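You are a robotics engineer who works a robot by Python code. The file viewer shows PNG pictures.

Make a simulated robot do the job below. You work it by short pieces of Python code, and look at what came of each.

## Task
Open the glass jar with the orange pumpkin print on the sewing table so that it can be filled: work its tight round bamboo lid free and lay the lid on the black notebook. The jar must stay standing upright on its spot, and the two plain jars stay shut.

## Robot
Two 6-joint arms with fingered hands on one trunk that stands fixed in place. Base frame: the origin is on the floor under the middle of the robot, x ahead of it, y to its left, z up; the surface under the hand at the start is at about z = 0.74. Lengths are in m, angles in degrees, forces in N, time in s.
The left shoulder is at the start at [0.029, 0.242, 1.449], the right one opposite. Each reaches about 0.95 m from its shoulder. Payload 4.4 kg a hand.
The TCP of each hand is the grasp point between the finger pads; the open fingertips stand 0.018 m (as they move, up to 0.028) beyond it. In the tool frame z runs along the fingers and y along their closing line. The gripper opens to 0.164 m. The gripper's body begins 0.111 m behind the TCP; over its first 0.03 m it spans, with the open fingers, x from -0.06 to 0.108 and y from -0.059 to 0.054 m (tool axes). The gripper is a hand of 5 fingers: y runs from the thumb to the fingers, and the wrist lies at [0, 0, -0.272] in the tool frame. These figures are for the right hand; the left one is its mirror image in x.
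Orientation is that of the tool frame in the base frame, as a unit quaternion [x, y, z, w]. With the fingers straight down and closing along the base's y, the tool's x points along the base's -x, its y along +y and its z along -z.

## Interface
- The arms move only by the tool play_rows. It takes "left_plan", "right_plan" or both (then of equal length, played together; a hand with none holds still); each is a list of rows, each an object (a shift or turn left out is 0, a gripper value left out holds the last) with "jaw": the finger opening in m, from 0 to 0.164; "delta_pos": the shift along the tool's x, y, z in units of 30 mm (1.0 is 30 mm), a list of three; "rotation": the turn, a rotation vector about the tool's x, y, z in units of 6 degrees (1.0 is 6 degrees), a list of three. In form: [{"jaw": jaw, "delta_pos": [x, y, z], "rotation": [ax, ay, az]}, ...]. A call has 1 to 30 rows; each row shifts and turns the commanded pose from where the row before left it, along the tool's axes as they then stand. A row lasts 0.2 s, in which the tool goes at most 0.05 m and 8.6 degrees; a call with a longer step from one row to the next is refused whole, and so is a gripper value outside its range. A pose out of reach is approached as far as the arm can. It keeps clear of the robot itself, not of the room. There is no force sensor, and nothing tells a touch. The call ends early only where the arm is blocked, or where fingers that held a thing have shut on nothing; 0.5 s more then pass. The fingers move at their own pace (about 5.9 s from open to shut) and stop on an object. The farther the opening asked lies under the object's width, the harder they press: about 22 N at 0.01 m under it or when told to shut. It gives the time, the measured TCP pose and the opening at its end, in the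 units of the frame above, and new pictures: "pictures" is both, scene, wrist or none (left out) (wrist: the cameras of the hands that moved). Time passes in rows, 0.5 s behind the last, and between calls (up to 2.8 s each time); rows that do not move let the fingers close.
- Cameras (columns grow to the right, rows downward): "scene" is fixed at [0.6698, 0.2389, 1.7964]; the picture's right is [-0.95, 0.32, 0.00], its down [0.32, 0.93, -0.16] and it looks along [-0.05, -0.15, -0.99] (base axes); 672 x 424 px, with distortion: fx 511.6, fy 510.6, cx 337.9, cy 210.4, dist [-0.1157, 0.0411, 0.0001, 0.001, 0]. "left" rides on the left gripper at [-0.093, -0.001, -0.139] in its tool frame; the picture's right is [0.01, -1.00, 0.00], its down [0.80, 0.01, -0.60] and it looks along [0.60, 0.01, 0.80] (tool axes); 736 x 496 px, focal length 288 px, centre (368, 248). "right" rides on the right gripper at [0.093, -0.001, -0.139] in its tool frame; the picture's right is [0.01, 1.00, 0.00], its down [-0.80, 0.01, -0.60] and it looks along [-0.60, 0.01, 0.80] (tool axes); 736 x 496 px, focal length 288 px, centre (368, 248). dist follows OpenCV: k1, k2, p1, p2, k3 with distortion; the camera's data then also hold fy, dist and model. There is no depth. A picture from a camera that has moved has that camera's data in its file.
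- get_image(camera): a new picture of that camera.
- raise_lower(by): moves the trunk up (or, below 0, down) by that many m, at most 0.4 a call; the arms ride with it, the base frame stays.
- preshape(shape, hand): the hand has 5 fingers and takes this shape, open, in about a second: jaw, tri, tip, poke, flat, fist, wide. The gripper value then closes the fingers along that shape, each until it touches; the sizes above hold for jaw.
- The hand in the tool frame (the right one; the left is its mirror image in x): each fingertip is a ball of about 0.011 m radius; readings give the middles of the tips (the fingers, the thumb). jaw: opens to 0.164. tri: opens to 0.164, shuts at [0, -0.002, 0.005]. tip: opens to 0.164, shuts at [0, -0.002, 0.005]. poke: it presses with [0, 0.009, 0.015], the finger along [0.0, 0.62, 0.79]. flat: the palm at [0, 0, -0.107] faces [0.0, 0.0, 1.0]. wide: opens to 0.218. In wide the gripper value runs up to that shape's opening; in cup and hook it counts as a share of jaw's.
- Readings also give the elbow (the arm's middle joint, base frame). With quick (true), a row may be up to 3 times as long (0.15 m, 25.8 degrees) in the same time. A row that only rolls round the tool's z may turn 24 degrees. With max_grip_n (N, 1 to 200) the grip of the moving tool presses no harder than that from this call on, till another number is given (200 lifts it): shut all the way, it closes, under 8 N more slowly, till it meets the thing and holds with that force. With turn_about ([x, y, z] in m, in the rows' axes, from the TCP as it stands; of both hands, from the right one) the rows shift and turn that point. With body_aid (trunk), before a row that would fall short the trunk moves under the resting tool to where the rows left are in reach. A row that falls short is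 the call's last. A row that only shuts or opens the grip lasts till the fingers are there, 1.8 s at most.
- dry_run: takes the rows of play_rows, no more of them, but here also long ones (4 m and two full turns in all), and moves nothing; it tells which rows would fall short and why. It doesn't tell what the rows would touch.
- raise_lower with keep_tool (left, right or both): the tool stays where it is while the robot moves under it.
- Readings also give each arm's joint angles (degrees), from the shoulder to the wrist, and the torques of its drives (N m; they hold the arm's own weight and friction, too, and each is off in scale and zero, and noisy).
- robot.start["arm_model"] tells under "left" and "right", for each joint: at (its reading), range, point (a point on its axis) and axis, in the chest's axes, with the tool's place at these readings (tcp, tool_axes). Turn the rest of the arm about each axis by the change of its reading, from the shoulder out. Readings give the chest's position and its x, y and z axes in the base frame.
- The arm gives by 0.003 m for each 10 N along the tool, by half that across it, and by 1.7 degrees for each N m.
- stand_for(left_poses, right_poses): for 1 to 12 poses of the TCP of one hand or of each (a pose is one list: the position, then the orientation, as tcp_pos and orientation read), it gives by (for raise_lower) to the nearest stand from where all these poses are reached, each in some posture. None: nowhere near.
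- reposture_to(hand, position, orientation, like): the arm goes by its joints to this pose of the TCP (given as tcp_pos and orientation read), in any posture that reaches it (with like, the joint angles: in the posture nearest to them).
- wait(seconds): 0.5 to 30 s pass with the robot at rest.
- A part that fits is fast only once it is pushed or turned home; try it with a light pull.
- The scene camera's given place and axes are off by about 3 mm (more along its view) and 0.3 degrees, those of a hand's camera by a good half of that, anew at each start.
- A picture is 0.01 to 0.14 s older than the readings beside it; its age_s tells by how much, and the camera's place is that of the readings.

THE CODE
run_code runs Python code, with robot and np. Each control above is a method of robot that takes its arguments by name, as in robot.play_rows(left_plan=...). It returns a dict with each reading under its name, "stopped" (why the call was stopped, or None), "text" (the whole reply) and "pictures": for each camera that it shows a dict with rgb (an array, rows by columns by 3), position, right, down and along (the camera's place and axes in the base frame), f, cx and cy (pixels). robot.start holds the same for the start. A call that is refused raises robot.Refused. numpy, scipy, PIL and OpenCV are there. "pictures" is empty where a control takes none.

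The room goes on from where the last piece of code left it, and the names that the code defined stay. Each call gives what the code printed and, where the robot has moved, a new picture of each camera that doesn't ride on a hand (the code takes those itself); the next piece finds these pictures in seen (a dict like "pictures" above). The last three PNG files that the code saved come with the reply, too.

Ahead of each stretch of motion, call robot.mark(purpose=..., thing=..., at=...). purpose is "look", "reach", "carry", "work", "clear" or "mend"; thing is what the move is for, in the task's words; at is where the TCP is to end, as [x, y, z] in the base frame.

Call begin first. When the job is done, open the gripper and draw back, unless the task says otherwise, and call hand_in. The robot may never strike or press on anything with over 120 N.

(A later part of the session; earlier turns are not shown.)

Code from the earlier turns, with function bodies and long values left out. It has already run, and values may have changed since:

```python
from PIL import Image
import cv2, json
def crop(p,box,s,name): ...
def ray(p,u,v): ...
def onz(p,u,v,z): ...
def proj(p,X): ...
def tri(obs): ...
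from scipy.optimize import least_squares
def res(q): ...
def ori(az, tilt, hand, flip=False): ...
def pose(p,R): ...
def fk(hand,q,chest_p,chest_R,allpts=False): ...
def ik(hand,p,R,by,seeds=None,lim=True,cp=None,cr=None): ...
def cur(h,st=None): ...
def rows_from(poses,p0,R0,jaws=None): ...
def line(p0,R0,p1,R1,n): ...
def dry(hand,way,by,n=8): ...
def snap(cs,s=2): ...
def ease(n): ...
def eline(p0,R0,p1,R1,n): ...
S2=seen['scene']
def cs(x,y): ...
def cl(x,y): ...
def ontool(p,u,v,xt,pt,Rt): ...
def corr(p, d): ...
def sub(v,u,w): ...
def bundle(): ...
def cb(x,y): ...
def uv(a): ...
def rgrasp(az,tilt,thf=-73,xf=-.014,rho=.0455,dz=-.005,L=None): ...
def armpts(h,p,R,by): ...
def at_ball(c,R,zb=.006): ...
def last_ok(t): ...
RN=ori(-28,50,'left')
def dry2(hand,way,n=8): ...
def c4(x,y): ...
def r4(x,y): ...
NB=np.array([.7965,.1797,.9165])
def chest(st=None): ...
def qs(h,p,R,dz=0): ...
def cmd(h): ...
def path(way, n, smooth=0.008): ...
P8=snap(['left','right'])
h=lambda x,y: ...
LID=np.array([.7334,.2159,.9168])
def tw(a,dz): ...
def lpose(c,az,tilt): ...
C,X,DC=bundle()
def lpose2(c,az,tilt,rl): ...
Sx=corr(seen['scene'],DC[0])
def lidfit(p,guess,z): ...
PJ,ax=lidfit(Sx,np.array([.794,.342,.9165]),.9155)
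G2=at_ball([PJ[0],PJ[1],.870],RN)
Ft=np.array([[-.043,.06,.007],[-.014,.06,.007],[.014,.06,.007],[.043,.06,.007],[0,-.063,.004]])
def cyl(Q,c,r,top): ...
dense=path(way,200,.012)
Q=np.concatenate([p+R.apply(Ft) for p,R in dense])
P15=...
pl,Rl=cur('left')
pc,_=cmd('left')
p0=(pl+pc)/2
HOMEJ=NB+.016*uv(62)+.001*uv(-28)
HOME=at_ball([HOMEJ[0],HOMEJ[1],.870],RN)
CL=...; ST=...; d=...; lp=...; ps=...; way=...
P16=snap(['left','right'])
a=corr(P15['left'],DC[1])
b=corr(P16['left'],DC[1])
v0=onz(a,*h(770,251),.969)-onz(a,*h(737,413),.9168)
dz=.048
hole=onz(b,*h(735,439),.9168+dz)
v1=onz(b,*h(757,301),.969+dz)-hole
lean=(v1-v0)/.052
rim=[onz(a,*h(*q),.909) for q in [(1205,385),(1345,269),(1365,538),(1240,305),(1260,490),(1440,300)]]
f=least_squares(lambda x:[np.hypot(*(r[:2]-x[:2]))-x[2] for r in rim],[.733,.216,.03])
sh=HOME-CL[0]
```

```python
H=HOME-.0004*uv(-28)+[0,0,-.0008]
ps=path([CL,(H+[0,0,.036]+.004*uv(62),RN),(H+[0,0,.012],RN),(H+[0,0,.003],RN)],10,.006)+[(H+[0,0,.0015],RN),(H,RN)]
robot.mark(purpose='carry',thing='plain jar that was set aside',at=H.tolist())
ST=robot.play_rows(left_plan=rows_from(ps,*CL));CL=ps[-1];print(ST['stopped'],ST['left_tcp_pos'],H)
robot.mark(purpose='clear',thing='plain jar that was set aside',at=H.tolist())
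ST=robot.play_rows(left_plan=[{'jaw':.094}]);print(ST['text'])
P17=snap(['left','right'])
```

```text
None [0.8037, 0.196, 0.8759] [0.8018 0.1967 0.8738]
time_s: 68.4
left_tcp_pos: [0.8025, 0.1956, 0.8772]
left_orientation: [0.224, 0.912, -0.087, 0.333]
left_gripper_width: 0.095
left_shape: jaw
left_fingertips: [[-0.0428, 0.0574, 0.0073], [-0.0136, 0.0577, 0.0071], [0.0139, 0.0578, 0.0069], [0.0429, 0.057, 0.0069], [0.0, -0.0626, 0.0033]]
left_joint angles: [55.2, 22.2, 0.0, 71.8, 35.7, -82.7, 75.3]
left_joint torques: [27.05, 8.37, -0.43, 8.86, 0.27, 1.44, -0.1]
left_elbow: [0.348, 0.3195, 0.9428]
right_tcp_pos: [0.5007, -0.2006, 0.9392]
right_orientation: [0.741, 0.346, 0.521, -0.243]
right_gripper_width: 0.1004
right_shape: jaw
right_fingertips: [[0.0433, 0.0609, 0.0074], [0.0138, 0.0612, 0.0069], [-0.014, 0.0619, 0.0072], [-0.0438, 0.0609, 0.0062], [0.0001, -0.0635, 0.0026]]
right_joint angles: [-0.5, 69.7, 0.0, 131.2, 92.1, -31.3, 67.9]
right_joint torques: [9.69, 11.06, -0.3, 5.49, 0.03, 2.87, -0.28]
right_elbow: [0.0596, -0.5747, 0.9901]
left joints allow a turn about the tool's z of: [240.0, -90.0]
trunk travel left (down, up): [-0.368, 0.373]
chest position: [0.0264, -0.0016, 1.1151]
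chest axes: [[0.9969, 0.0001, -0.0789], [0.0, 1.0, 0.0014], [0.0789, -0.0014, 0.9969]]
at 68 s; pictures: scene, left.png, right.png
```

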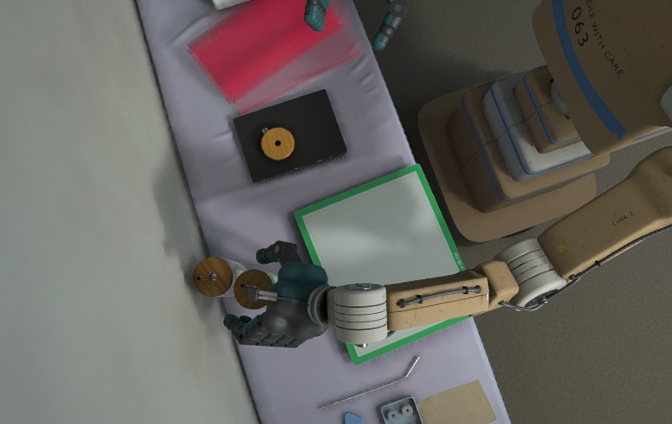

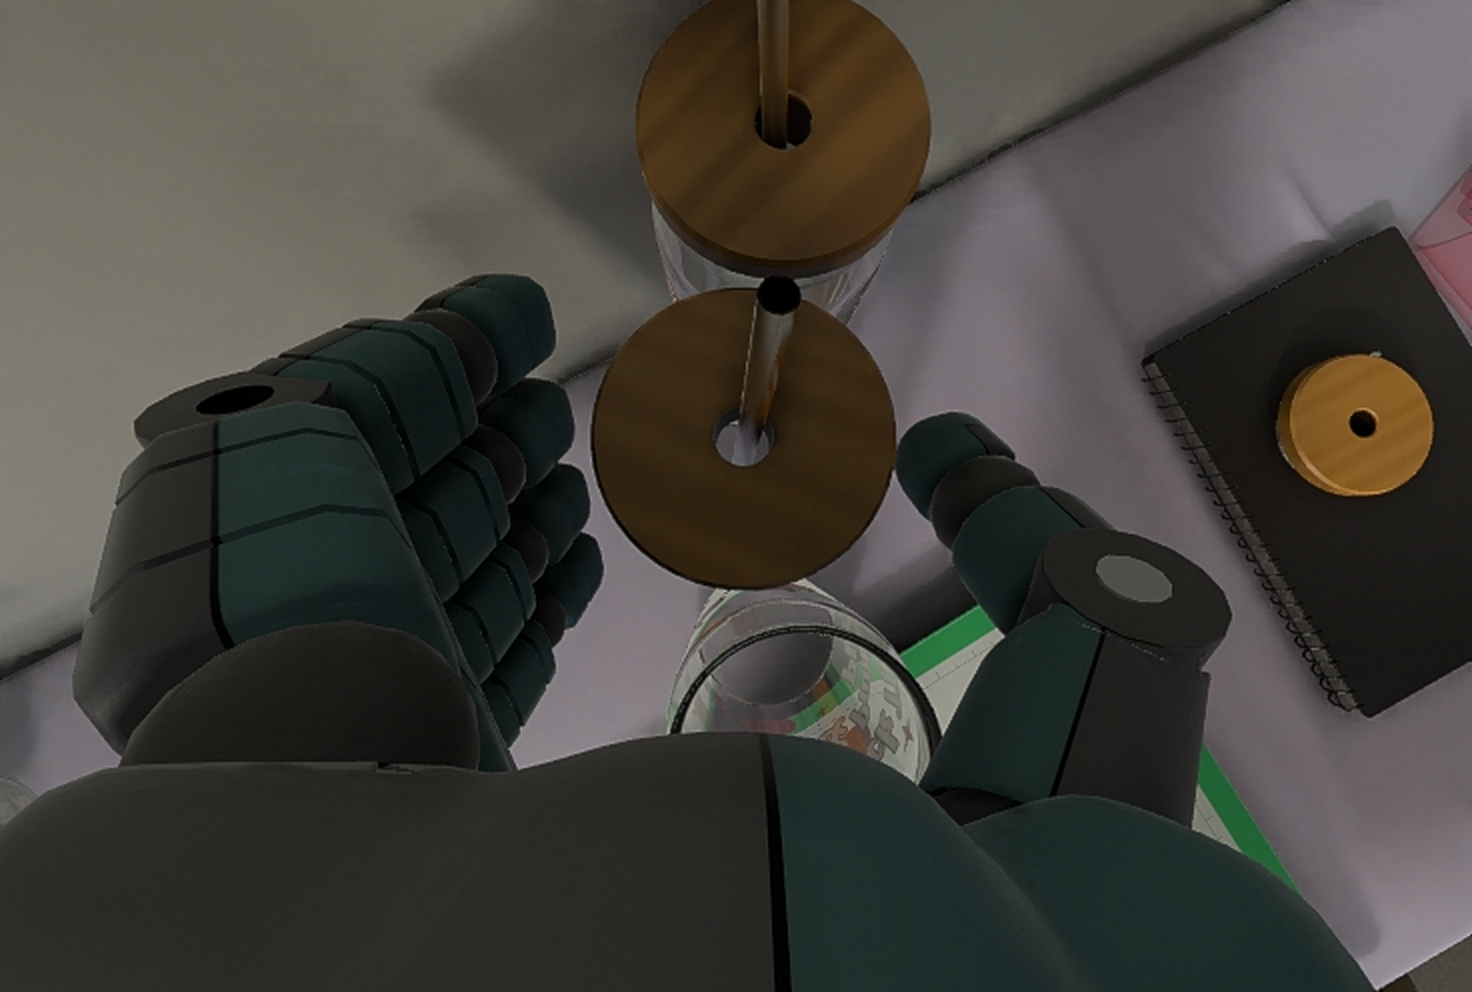

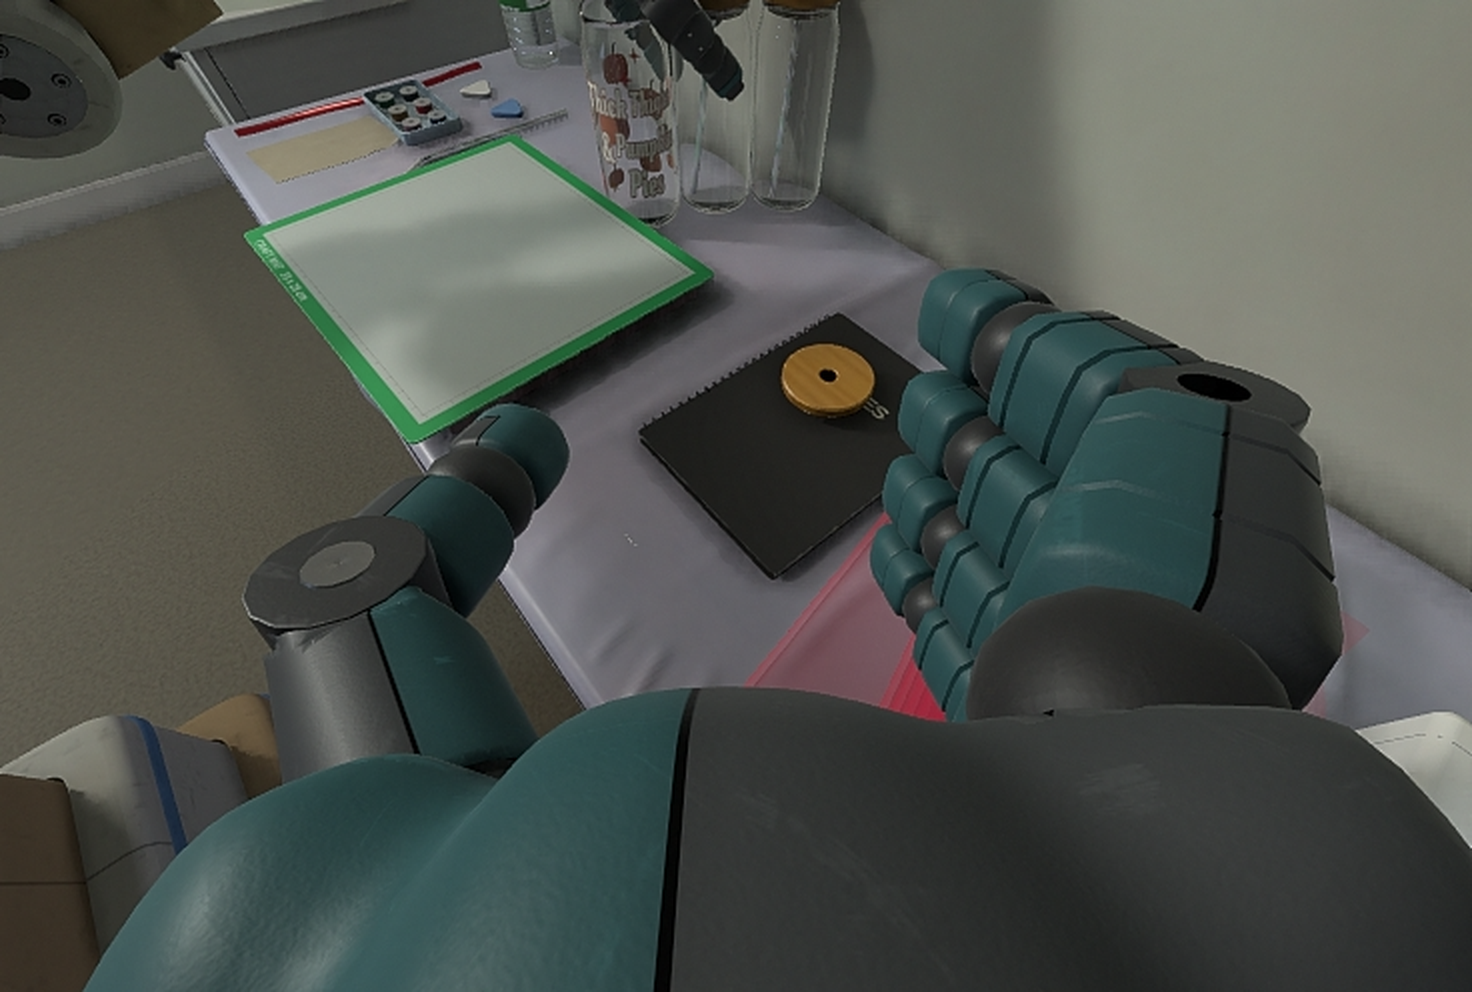

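```python
END=(np.array([.61,.31,1.02]),ori(-30,40,'left'))
ps=path([CL,(CL[0]+RN.apply([0,-.004,-.12])+[0,0,.025],RN),END],14,.015)
lp=rows_from(ps,*CL,[.115]*14)
d=robot.dry_run(left_plan=lp);print(d['text'])
if d['text'].startswith('every'):
    robot.mark(purpose='clear',thing='the three jars',at=END[0].tolist())
    ST=robot.play_rows(left_plan=lp);print(ST['stopped'],ST['left_tcp_pos'])
P18=snap(['left','right'])
F=robot.get_image(camera='scene')['pictures']['scene']
box=(170,70,370,330)
im=Image.new('RGB',(1600,1040))
for i,p in enumerate([S2,F]): im.paste(Image.fromarray(p['rgb']).crop(box).resize((800,1040),Image.BICUBIC),(800*i,0))
im.save('cmp.png')
print('expected rim centre px',proj(C['S'],LID-[0,0,.008]))
```

```text
every row is in reach
left fingertips at the last pose, as now bent (base frame): [[0.668, 0.344, 1.049], [0.652, 0.353, 1.027], [0.636, 0.362, 1.005], [0.62, 0.371, 0.983], [0.582, 0.254, 1.019]]
None [0.6124, 0.3095, 1.0208]
expected rim centre px [[297.1672 288.6027]]
at 72 s; pictures: scene, left.png, right.png, cmp.png
```

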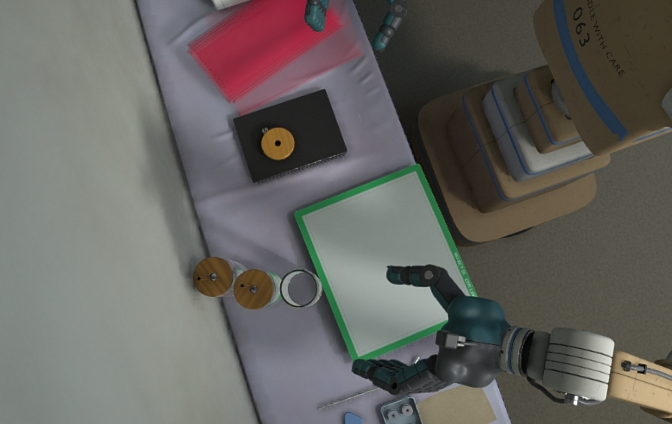

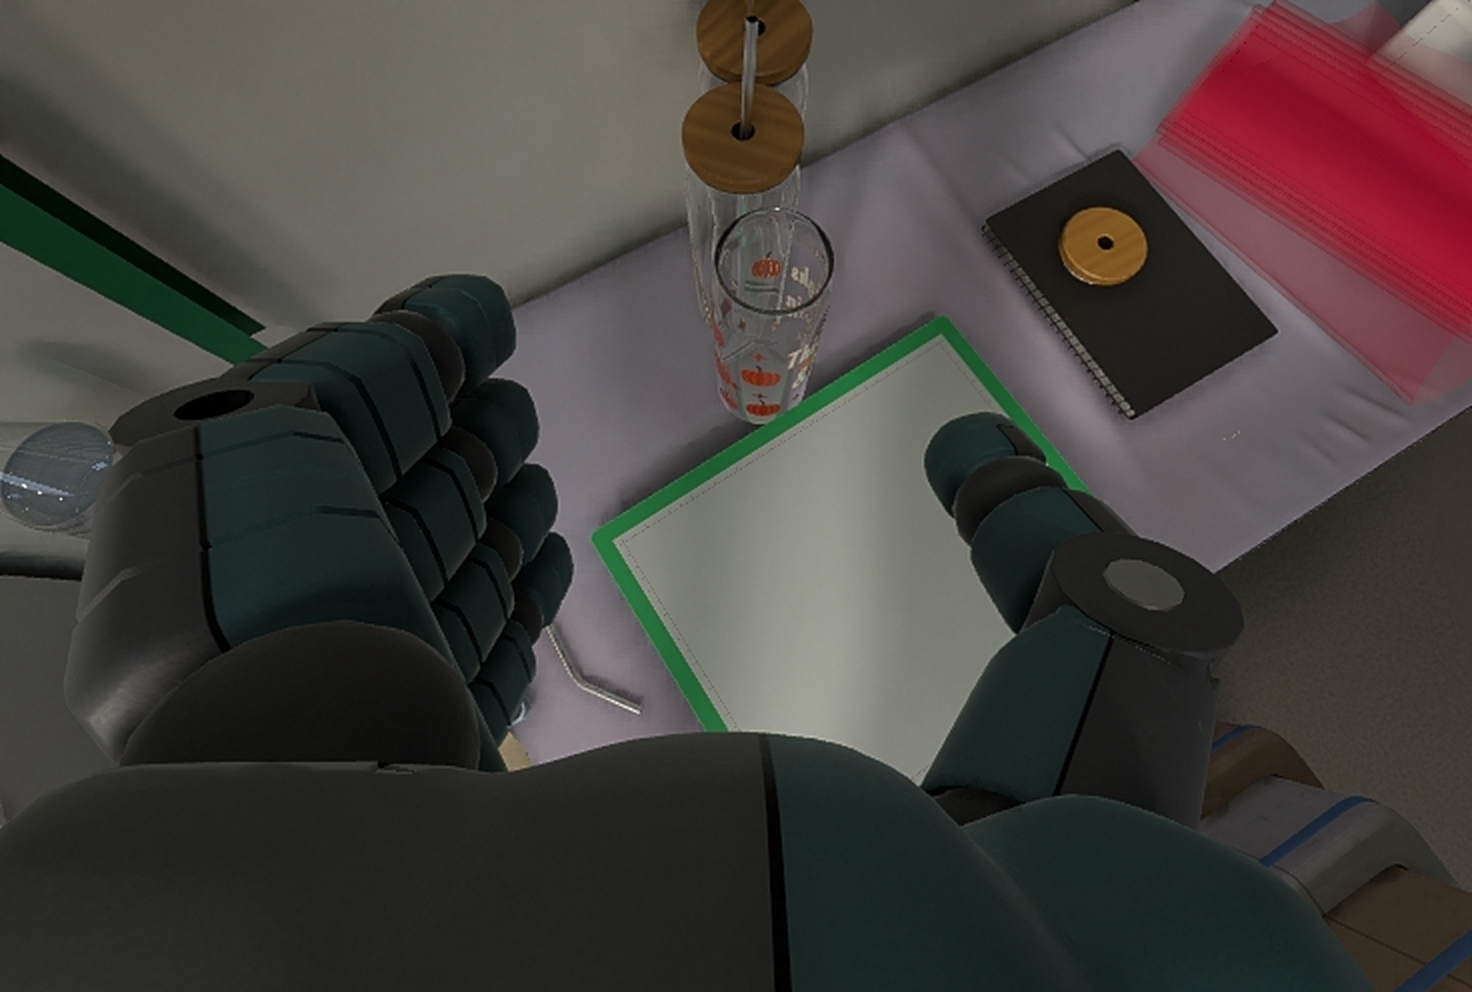

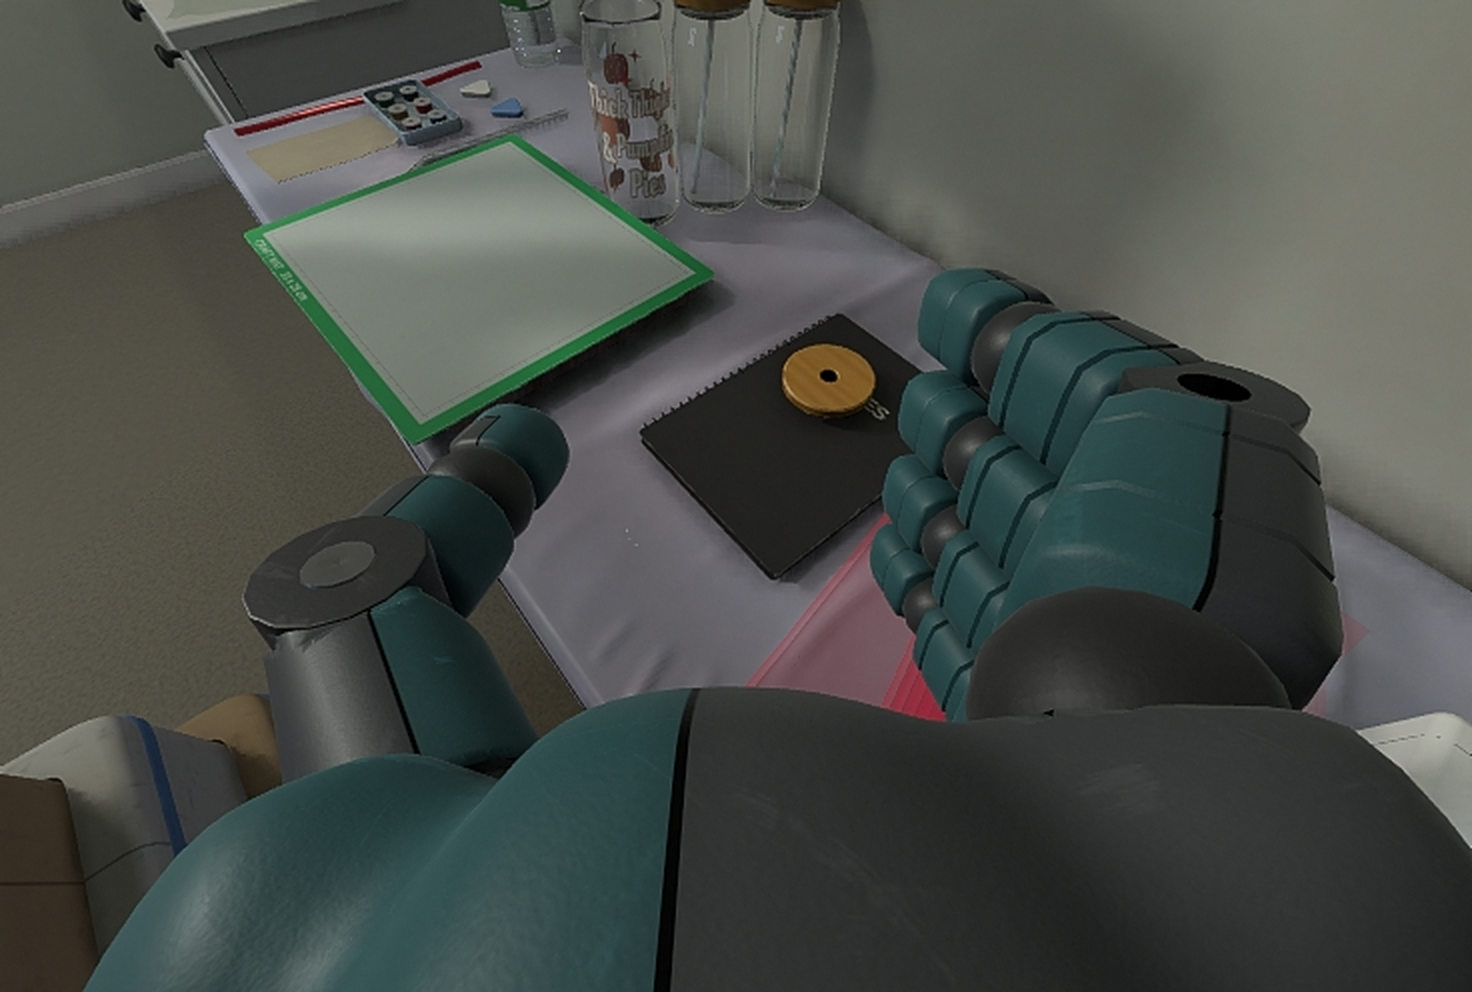

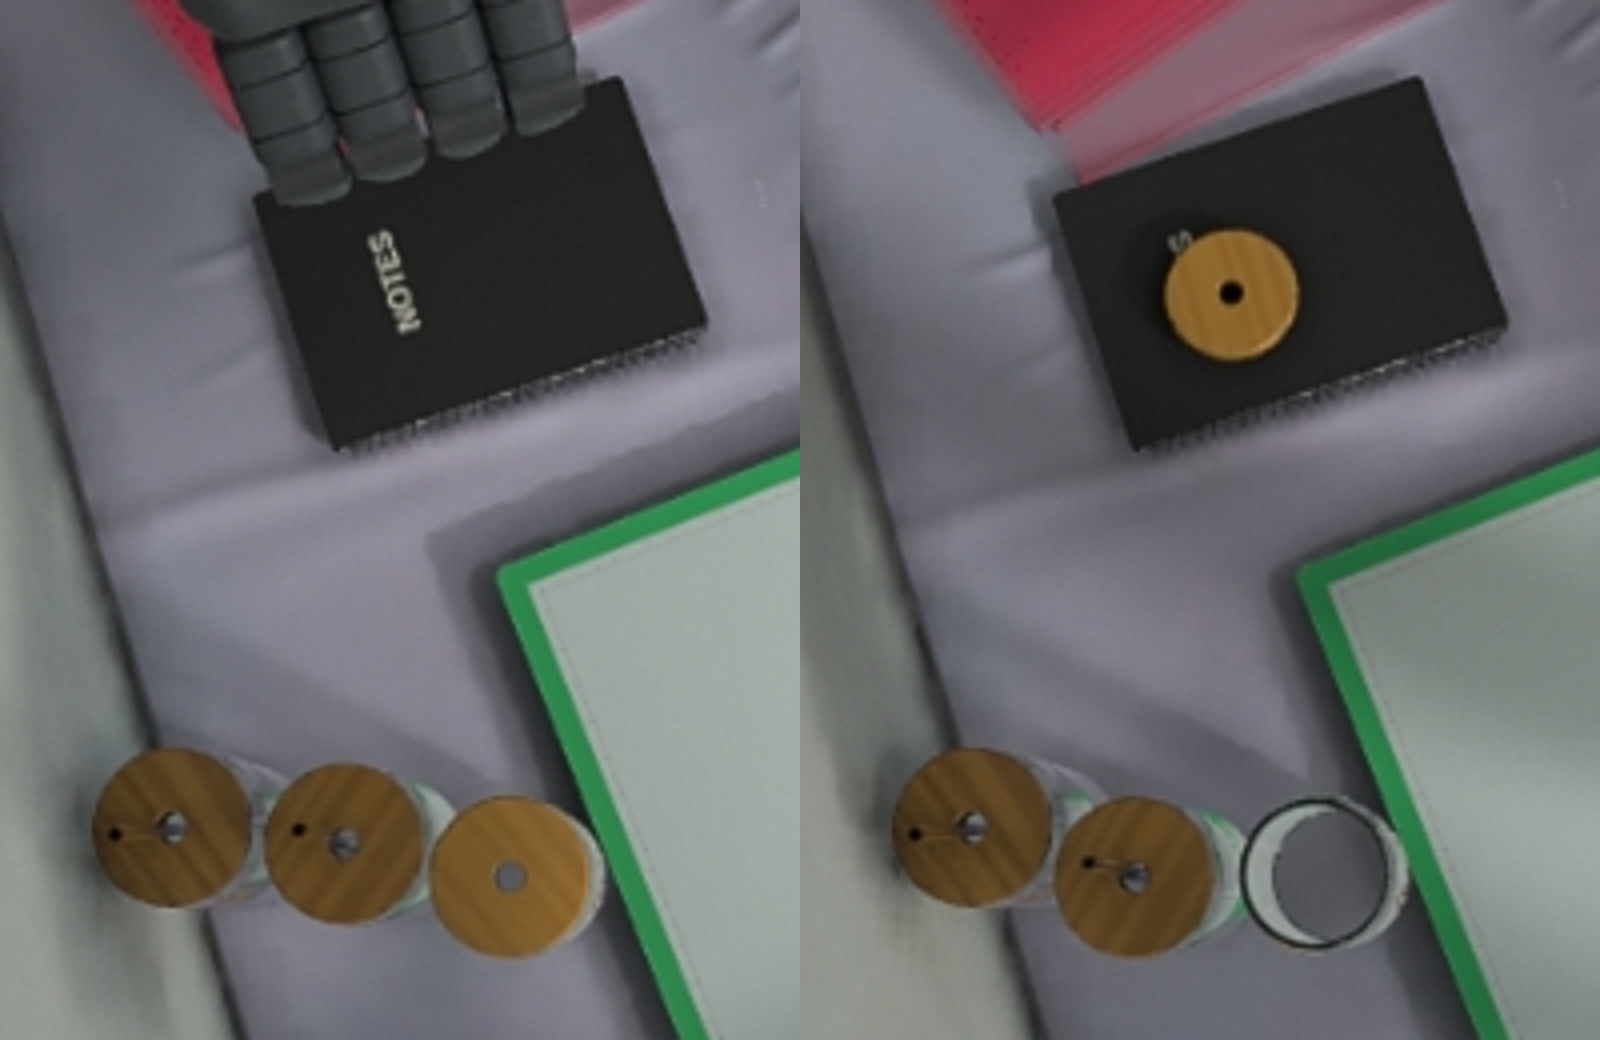

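Request:
hand_in()

```text
Handed in.
```

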